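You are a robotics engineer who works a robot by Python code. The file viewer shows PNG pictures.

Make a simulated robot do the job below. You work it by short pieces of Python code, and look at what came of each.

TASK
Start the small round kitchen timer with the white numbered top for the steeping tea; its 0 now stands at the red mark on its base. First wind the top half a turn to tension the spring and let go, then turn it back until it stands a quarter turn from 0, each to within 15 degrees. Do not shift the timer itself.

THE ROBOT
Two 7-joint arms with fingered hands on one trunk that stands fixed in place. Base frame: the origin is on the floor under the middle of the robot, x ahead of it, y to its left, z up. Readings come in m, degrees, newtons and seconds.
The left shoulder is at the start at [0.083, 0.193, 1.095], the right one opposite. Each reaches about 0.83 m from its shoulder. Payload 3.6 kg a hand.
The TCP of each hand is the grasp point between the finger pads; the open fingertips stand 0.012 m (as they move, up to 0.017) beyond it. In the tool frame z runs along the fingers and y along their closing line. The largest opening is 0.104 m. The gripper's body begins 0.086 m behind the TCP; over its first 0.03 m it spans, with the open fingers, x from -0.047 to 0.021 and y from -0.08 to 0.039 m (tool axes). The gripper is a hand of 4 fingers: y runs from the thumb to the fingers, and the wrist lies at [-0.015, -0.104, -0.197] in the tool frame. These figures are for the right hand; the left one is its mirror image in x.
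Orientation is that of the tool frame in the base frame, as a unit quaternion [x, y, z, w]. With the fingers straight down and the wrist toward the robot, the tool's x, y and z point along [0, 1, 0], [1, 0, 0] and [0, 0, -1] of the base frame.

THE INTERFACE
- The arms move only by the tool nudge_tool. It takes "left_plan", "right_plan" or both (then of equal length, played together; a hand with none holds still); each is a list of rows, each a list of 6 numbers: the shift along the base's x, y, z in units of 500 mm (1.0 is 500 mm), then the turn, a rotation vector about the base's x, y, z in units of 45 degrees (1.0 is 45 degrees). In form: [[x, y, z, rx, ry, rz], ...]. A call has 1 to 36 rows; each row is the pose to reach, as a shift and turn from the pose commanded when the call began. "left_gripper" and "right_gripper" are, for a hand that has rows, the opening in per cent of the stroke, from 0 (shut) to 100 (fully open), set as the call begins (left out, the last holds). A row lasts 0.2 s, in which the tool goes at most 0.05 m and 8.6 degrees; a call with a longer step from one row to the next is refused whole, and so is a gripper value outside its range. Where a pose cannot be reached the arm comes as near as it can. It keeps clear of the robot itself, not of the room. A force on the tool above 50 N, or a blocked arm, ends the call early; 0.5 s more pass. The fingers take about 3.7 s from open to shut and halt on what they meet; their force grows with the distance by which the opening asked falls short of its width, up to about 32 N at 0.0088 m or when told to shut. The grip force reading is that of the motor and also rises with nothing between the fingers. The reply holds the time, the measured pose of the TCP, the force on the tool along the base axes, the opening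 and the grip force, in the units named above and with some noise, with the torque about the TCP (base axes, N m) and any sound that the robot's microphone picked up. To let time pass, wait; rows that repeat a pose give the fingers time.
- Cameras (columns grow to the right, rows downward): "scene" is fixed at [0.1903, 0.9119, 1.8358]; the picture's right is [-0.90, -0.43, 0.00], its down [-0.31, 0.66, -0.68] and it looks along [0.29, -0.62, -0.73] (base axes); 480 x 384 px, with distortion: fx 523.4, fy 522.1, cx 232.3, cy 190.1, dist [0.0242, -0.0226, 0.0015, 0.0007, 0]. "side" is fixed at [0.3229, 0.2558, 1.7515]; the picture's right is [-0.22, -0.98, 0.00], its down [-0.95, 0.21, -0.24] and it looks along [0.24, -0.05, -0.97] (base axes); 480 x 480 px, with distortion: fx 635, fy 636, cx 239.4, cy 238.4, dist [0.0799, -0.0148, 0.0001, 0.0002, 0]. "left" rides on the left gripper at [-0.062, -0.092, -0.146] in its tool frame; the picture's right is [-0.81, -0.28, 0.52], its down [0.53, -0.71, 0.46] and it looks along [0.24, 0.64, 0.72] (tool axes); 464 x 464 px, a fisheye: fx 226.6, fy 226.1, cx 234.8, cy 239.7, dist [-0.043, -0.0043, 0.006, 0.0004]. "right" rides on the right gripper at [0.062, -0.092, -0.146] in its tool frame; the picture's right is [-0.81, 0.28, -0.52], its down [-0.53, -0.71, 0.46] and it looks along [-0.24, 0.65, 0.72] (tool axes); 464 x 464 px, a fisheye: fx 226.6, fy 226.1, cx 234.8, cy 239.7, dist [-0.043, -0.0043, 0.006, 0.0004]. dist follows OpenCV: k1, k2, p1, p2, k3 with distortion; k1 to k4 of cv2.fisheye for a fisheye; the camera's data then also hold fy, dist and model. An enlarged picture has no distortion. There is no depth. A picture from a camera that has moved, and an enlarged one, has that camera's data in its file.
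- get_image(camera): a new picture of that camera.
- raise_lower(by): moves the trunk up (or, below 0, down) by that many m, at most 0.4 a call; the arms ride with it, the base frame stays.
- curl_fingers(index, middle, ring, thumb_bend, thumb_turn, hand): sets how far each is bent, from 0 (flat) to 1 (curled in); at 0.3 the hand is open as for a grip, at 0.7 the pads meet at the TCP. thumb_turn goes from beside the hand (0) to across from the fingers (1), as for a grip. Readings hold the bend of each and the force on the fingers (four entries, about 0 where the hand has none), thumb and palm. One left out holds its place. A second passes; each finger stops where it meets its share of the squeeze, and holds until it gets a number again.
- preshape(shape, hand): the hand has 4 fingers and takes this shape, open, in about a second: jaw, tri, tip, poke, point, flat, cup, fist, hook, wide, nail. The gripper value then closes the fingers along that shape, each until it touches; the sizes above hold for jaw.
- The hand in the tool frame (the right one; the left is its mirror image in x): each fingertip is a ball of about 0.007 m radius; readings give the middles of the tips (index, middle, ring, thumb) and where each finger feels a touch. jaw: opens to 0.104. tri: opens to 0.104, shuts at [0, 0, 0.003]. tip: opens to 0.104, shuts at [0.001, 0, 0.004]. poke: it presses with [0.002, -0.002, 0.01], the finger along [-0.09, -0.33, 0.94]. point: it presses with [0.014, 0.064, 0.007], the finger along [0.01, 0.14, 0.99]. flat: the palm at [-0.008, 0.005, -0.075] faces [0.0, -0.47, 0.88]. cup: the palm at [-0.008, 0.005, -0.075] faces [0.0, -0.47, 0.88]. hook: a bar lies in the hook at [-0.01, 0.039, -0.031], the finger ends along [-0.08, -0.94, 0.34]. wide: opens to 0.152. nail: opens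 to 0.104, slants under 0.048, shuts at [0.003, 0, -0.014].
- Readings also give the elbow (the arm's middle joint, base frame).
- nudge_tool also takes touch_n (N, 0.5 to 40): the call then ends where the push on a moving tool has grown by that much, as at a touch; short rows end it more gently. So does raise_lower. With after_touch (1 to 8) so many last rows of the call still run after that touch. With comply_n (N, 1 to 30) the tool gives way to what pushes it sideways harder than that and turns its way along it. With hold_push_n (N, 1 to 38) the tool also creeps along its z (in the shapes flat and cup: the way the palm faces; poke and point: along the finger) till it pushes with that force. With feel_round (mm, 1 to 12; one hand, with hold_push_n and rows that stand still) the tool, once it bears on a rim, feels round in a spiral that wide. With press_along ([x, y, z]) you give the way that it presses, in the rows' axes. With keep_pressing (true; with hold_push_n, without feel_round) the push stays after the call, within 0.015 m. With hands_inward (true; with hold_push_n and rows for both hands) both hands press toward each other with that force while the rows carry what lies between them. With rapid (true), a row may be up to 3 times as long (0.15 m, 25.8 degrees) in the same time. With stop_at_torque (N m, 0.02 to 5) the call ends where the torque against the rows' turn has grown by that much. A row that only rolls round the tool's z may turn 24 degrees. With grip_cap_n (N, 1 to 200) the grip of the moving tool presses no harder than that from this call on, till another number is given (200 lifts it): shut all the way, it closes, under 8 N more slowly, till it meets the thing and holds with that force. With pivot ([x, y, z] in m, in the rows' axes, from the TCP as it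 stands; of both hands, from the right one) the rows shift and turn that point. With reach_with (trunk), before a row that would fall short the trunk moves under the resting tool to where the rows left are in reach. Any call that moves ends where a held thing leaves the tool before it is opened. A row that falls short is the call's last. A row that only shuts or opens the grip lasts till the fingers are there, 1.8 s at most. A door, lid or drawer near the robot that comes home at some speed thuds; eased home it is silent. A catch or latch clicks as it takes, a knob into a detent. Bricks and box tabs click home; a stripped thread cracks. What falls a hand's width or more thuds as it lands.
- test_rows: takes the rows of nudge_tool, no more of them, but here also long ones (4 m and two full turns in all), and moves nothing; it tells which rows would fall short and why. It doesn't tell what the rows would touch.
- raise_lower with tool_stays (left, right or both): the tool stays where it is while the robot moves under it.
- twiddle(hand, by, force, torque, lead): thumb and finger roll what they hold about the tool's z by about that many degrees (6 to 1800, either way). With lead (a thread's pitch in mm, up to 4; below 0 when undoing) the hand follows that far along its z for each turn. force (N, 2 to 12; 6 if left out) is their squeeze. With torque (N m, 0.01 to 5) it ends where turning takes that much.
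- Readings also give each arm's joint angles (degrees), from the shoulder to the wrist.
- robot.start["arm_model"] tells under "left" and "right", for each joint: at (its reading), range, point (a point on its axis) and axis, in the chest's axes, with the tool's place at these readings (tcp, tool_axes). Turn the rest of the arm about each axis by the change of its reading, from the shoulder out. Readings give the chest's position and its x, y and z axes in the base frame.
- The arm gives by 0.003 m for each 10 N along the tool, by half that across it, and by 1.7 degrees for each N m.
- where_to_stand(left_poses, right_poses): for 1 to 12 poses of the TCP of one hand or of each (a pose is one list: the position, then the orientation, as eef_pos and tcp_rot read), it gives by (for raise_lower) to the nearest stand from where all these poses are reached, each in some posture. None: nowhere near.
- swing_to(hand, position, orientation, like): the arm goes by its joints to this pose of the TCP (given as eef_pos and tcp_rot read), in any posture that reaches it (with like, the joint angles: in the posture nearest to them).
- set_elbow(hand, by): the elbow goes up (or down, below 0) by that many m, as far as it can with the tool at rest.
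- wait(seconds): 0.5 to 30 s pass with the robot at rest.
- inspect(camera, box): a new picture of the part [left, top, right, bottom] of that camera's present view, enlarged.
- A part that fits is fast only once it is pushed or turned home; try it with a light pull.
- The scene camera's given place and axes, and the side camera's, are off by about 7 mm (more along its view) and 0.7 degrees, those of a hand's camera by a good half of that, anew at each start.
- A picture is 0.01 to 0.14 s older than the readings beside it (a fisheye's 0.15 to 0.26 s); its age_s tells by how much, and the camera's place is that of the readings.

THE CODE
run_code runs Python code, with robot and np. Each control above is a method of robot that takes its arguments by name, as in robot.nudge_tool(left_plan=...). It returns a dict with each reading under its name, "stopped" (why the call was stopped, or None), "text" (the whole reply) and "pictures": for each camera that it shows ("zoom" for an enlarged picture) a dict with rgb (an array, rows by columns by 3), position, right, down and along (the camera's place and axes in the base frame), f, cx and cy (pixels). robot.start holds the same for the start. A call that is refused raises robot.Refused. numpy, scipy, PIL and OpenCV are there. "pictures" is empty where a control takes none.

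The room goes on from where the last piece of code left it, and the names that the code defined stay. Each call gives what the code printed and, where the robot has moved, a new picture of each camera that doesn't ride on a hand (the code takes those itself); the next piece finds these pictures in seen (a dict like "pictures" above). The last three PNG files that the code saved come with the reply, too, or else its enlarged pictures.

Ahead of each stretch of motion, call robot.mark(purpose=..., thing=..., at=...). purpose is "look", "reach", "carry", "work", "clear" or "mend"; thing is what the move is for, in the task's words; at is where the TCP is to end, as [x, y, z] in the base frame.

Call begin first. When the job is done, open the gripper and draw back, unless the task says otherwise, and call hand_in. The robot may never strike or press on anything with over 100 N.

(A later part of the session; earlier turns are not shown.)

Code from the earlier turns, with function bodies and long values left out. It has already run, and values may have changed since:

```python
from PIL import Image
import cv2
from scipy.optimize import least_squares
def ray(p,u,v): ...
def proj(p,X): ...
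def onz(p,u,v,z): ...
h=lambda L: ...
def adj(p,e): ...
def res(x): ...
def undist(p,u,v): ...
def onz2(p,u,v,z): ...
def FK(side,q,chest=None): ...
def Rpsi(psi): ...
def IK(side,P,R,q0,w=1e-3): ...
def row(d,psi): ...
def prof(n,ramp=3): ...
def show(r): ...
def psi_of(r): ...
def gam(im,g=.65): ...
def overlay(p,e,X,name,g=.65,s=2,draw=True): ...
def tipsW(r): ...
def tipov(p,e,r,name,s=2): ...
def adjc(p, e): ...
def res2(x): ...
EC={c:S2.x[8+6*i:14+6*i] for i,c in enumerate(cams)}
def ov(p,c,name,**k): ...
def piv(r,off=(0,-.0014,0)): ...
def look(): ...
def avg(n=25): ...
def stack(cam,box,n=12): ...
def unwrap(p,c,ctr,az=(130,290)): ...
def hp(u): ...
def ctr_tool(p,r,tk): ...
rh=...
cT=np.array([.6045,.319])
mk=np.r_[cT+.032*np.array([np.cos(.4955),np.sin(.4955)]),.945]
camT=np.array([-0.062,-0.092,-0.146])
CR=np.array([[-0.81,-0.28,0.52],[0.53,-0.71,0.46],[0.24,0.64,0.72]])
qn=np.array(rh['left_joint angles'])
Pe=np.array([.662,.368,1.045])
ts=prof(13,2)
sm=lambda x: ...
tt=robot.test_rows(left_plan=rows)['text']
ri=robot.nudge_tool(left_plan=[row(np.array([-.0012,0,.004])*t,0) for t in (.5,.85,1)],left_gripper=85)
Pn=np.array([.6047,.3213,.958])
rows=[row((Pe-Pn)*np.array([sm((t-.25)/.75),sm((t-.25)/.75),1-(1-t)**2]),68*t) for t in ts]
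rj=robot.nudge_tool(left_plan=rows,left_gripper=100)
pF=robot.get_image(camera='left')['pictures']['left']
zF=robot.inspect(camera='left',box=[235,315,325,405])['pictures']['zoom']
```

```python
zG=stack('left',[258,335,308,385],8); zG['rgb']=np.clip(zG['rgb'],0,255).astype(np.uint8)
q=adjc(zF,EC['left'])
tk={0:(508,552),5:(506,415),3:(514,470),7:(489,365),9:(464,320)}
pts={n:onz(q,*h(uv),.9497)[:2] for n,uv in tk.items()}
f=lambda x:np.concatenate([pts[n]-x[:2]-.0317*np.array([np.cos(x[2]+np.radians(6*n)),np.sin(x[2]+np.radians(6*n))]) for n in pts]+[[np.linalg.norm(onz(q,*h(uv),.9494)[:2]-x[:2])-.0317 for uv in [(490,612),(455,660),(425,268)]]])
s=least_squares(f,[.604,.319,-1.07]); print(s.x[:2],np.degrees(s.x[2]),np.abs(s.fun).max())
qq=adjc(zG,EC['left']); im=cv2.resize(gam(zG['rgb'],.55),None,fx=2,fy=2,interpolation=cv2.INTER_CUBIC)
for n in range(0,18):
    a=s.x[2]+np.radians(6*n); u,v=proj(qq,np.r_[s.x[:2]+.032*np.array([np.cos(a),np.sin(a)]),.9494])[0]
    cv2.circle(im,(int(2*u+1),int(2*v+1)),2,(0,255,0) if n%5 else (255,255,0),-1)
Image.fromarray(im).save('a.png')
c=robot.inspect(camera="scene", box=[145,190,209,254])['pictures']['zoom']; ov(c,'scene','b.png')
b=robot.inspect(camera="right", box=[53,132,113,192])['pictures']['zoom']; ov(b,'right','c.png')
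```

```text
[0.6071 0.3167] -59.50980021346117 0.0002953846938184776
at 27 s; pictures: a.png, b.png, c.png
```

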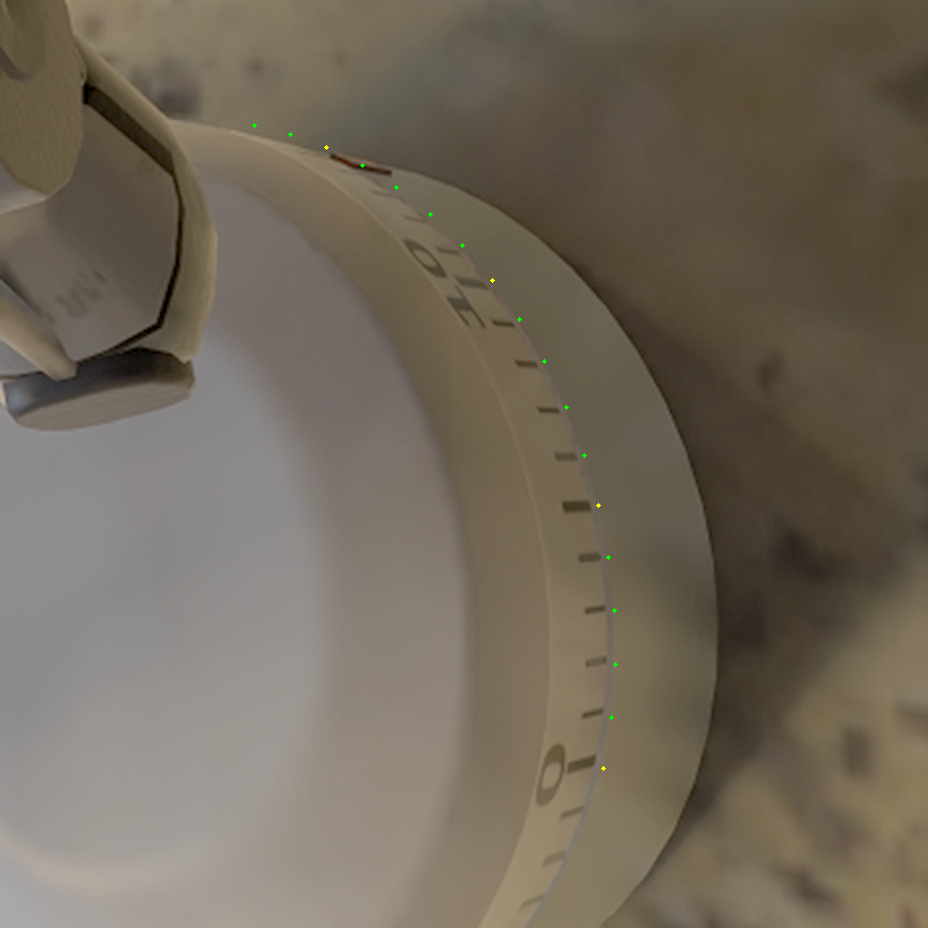

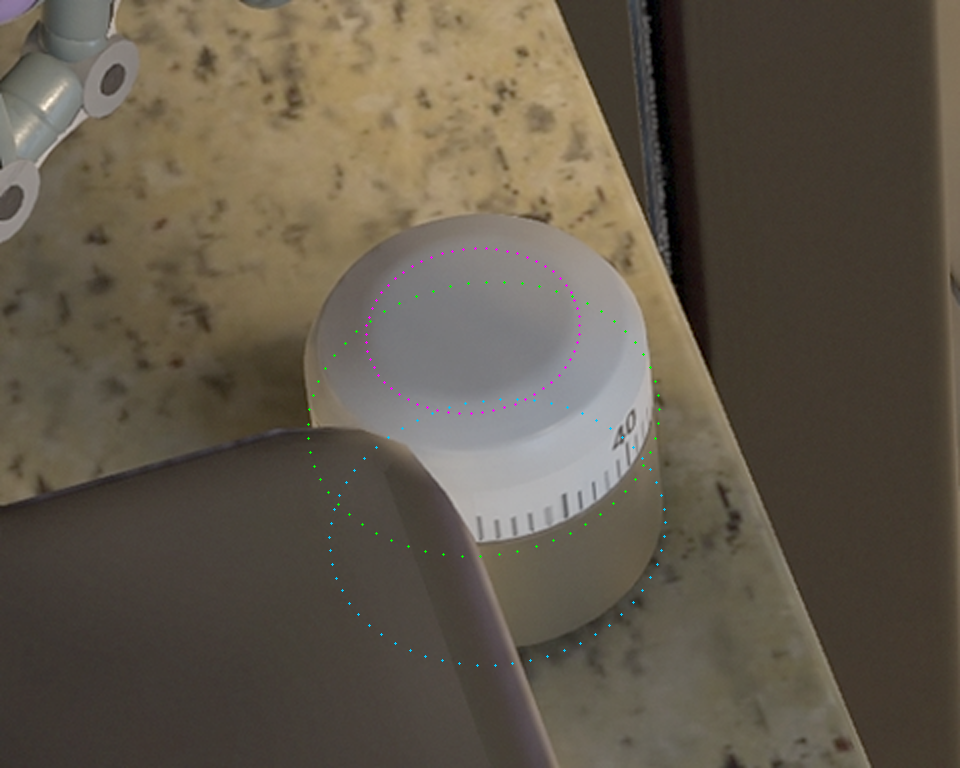

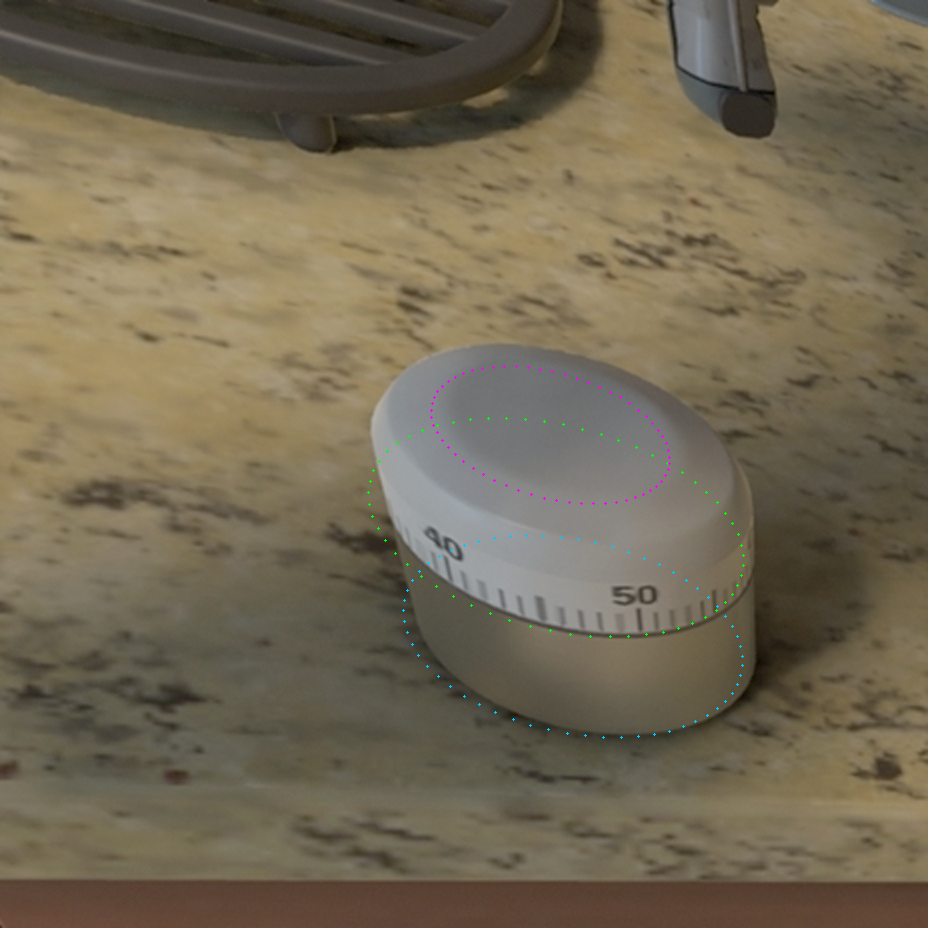

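```python
Pb=np.array([.48,.39,1.08])
robot.mark(purpose="clear",thing="kitchen timer",at=list(Pb))
rk=robot.nudge_tool(left_plan=[row((Pb-Pe)*t,-55*t) for t in prof(10,2)]); show(rk)
c=robot.inspect(camera="scene", box=[145,190,209,254])['pictures']['zoom']; ov(c,'scene','a.png',draw=False)
b=robot.inspect(camera="side", box=[98,148,178,228])['pictures']['zoom']; ov(b,'side','b.png')
```

```text
time_s: 29.6
left_eef_pos: [0.4825, 0.3901, 1.0806]
left_tcp_rot: [0.596, 0.803, 0.002, 0.003]
left_force: [-0.5, -0.1, -0.6]
left_moment: [-0.01, -0.05, -0.01]
left_gripper_width: 0.098
left_grip_force: 0.0
left_shape: tri
left_bend: [0.31, 0.3, 0.95, 0.33, 0.98]
left_finger forces: [0.1, 0.1, 0.1, 0.0, 0.0, 0.0]
left_fingertips: [[-0.0085, 0.0568, 0.0031], [0.0096, 0.0594, 0.0042], [0.0247, -0.0073, -0.0554], [0.0003, -0.0587, 0.0025]]
left_joint angles: [-11.8, 100.2, 75.1, 110.6, 80.8, -89.1, 44.6]
left_elbow: [0.1482, 0.4948, 1.15]
left joints allow a turn about the tool's z of: [120.0, -120.0]
chest position: [0.0659, 0.0003, 1.1047]
at 30 s; pictures: scene, side, a.png, b.png
```

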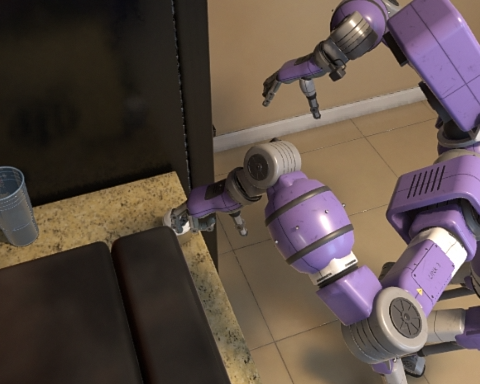

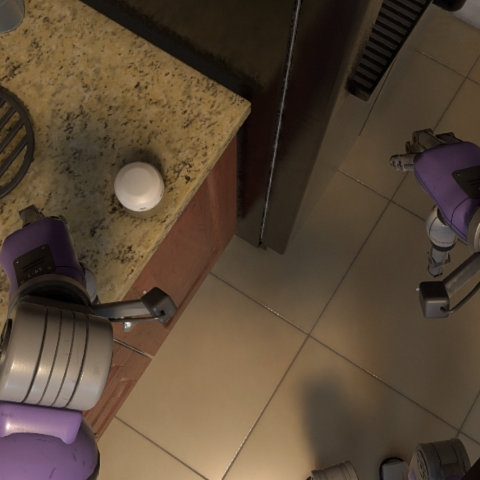

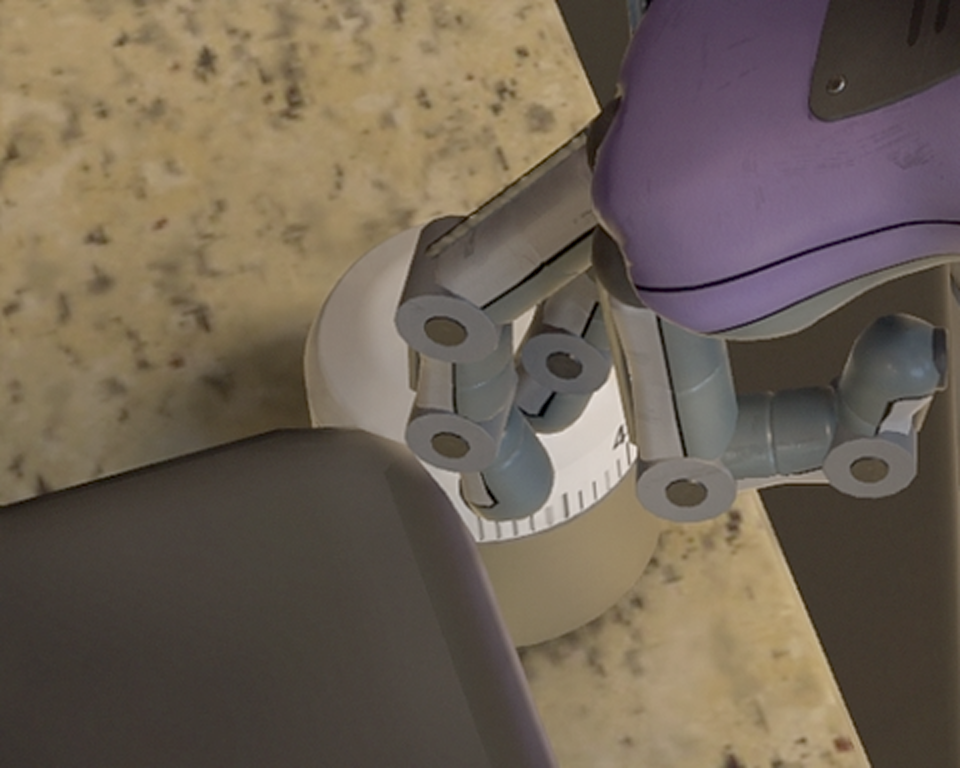

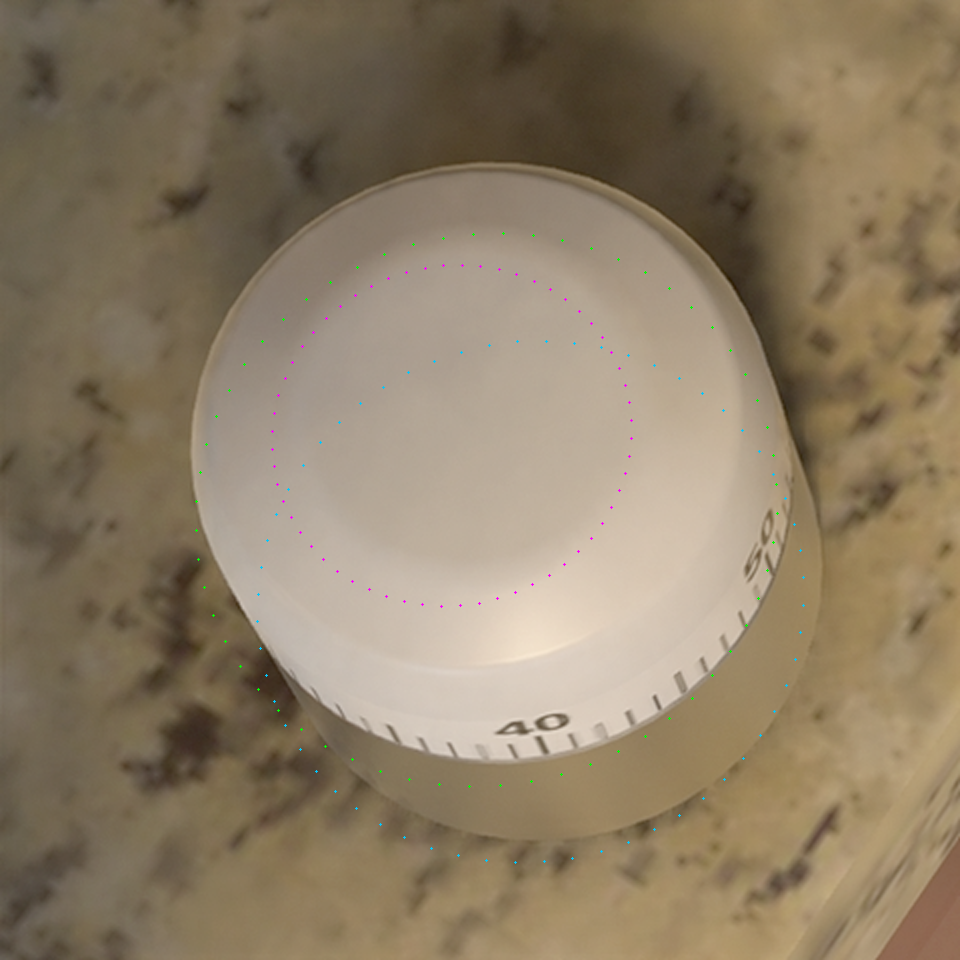

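Request:
hand_in()

```text
Handed in.
```

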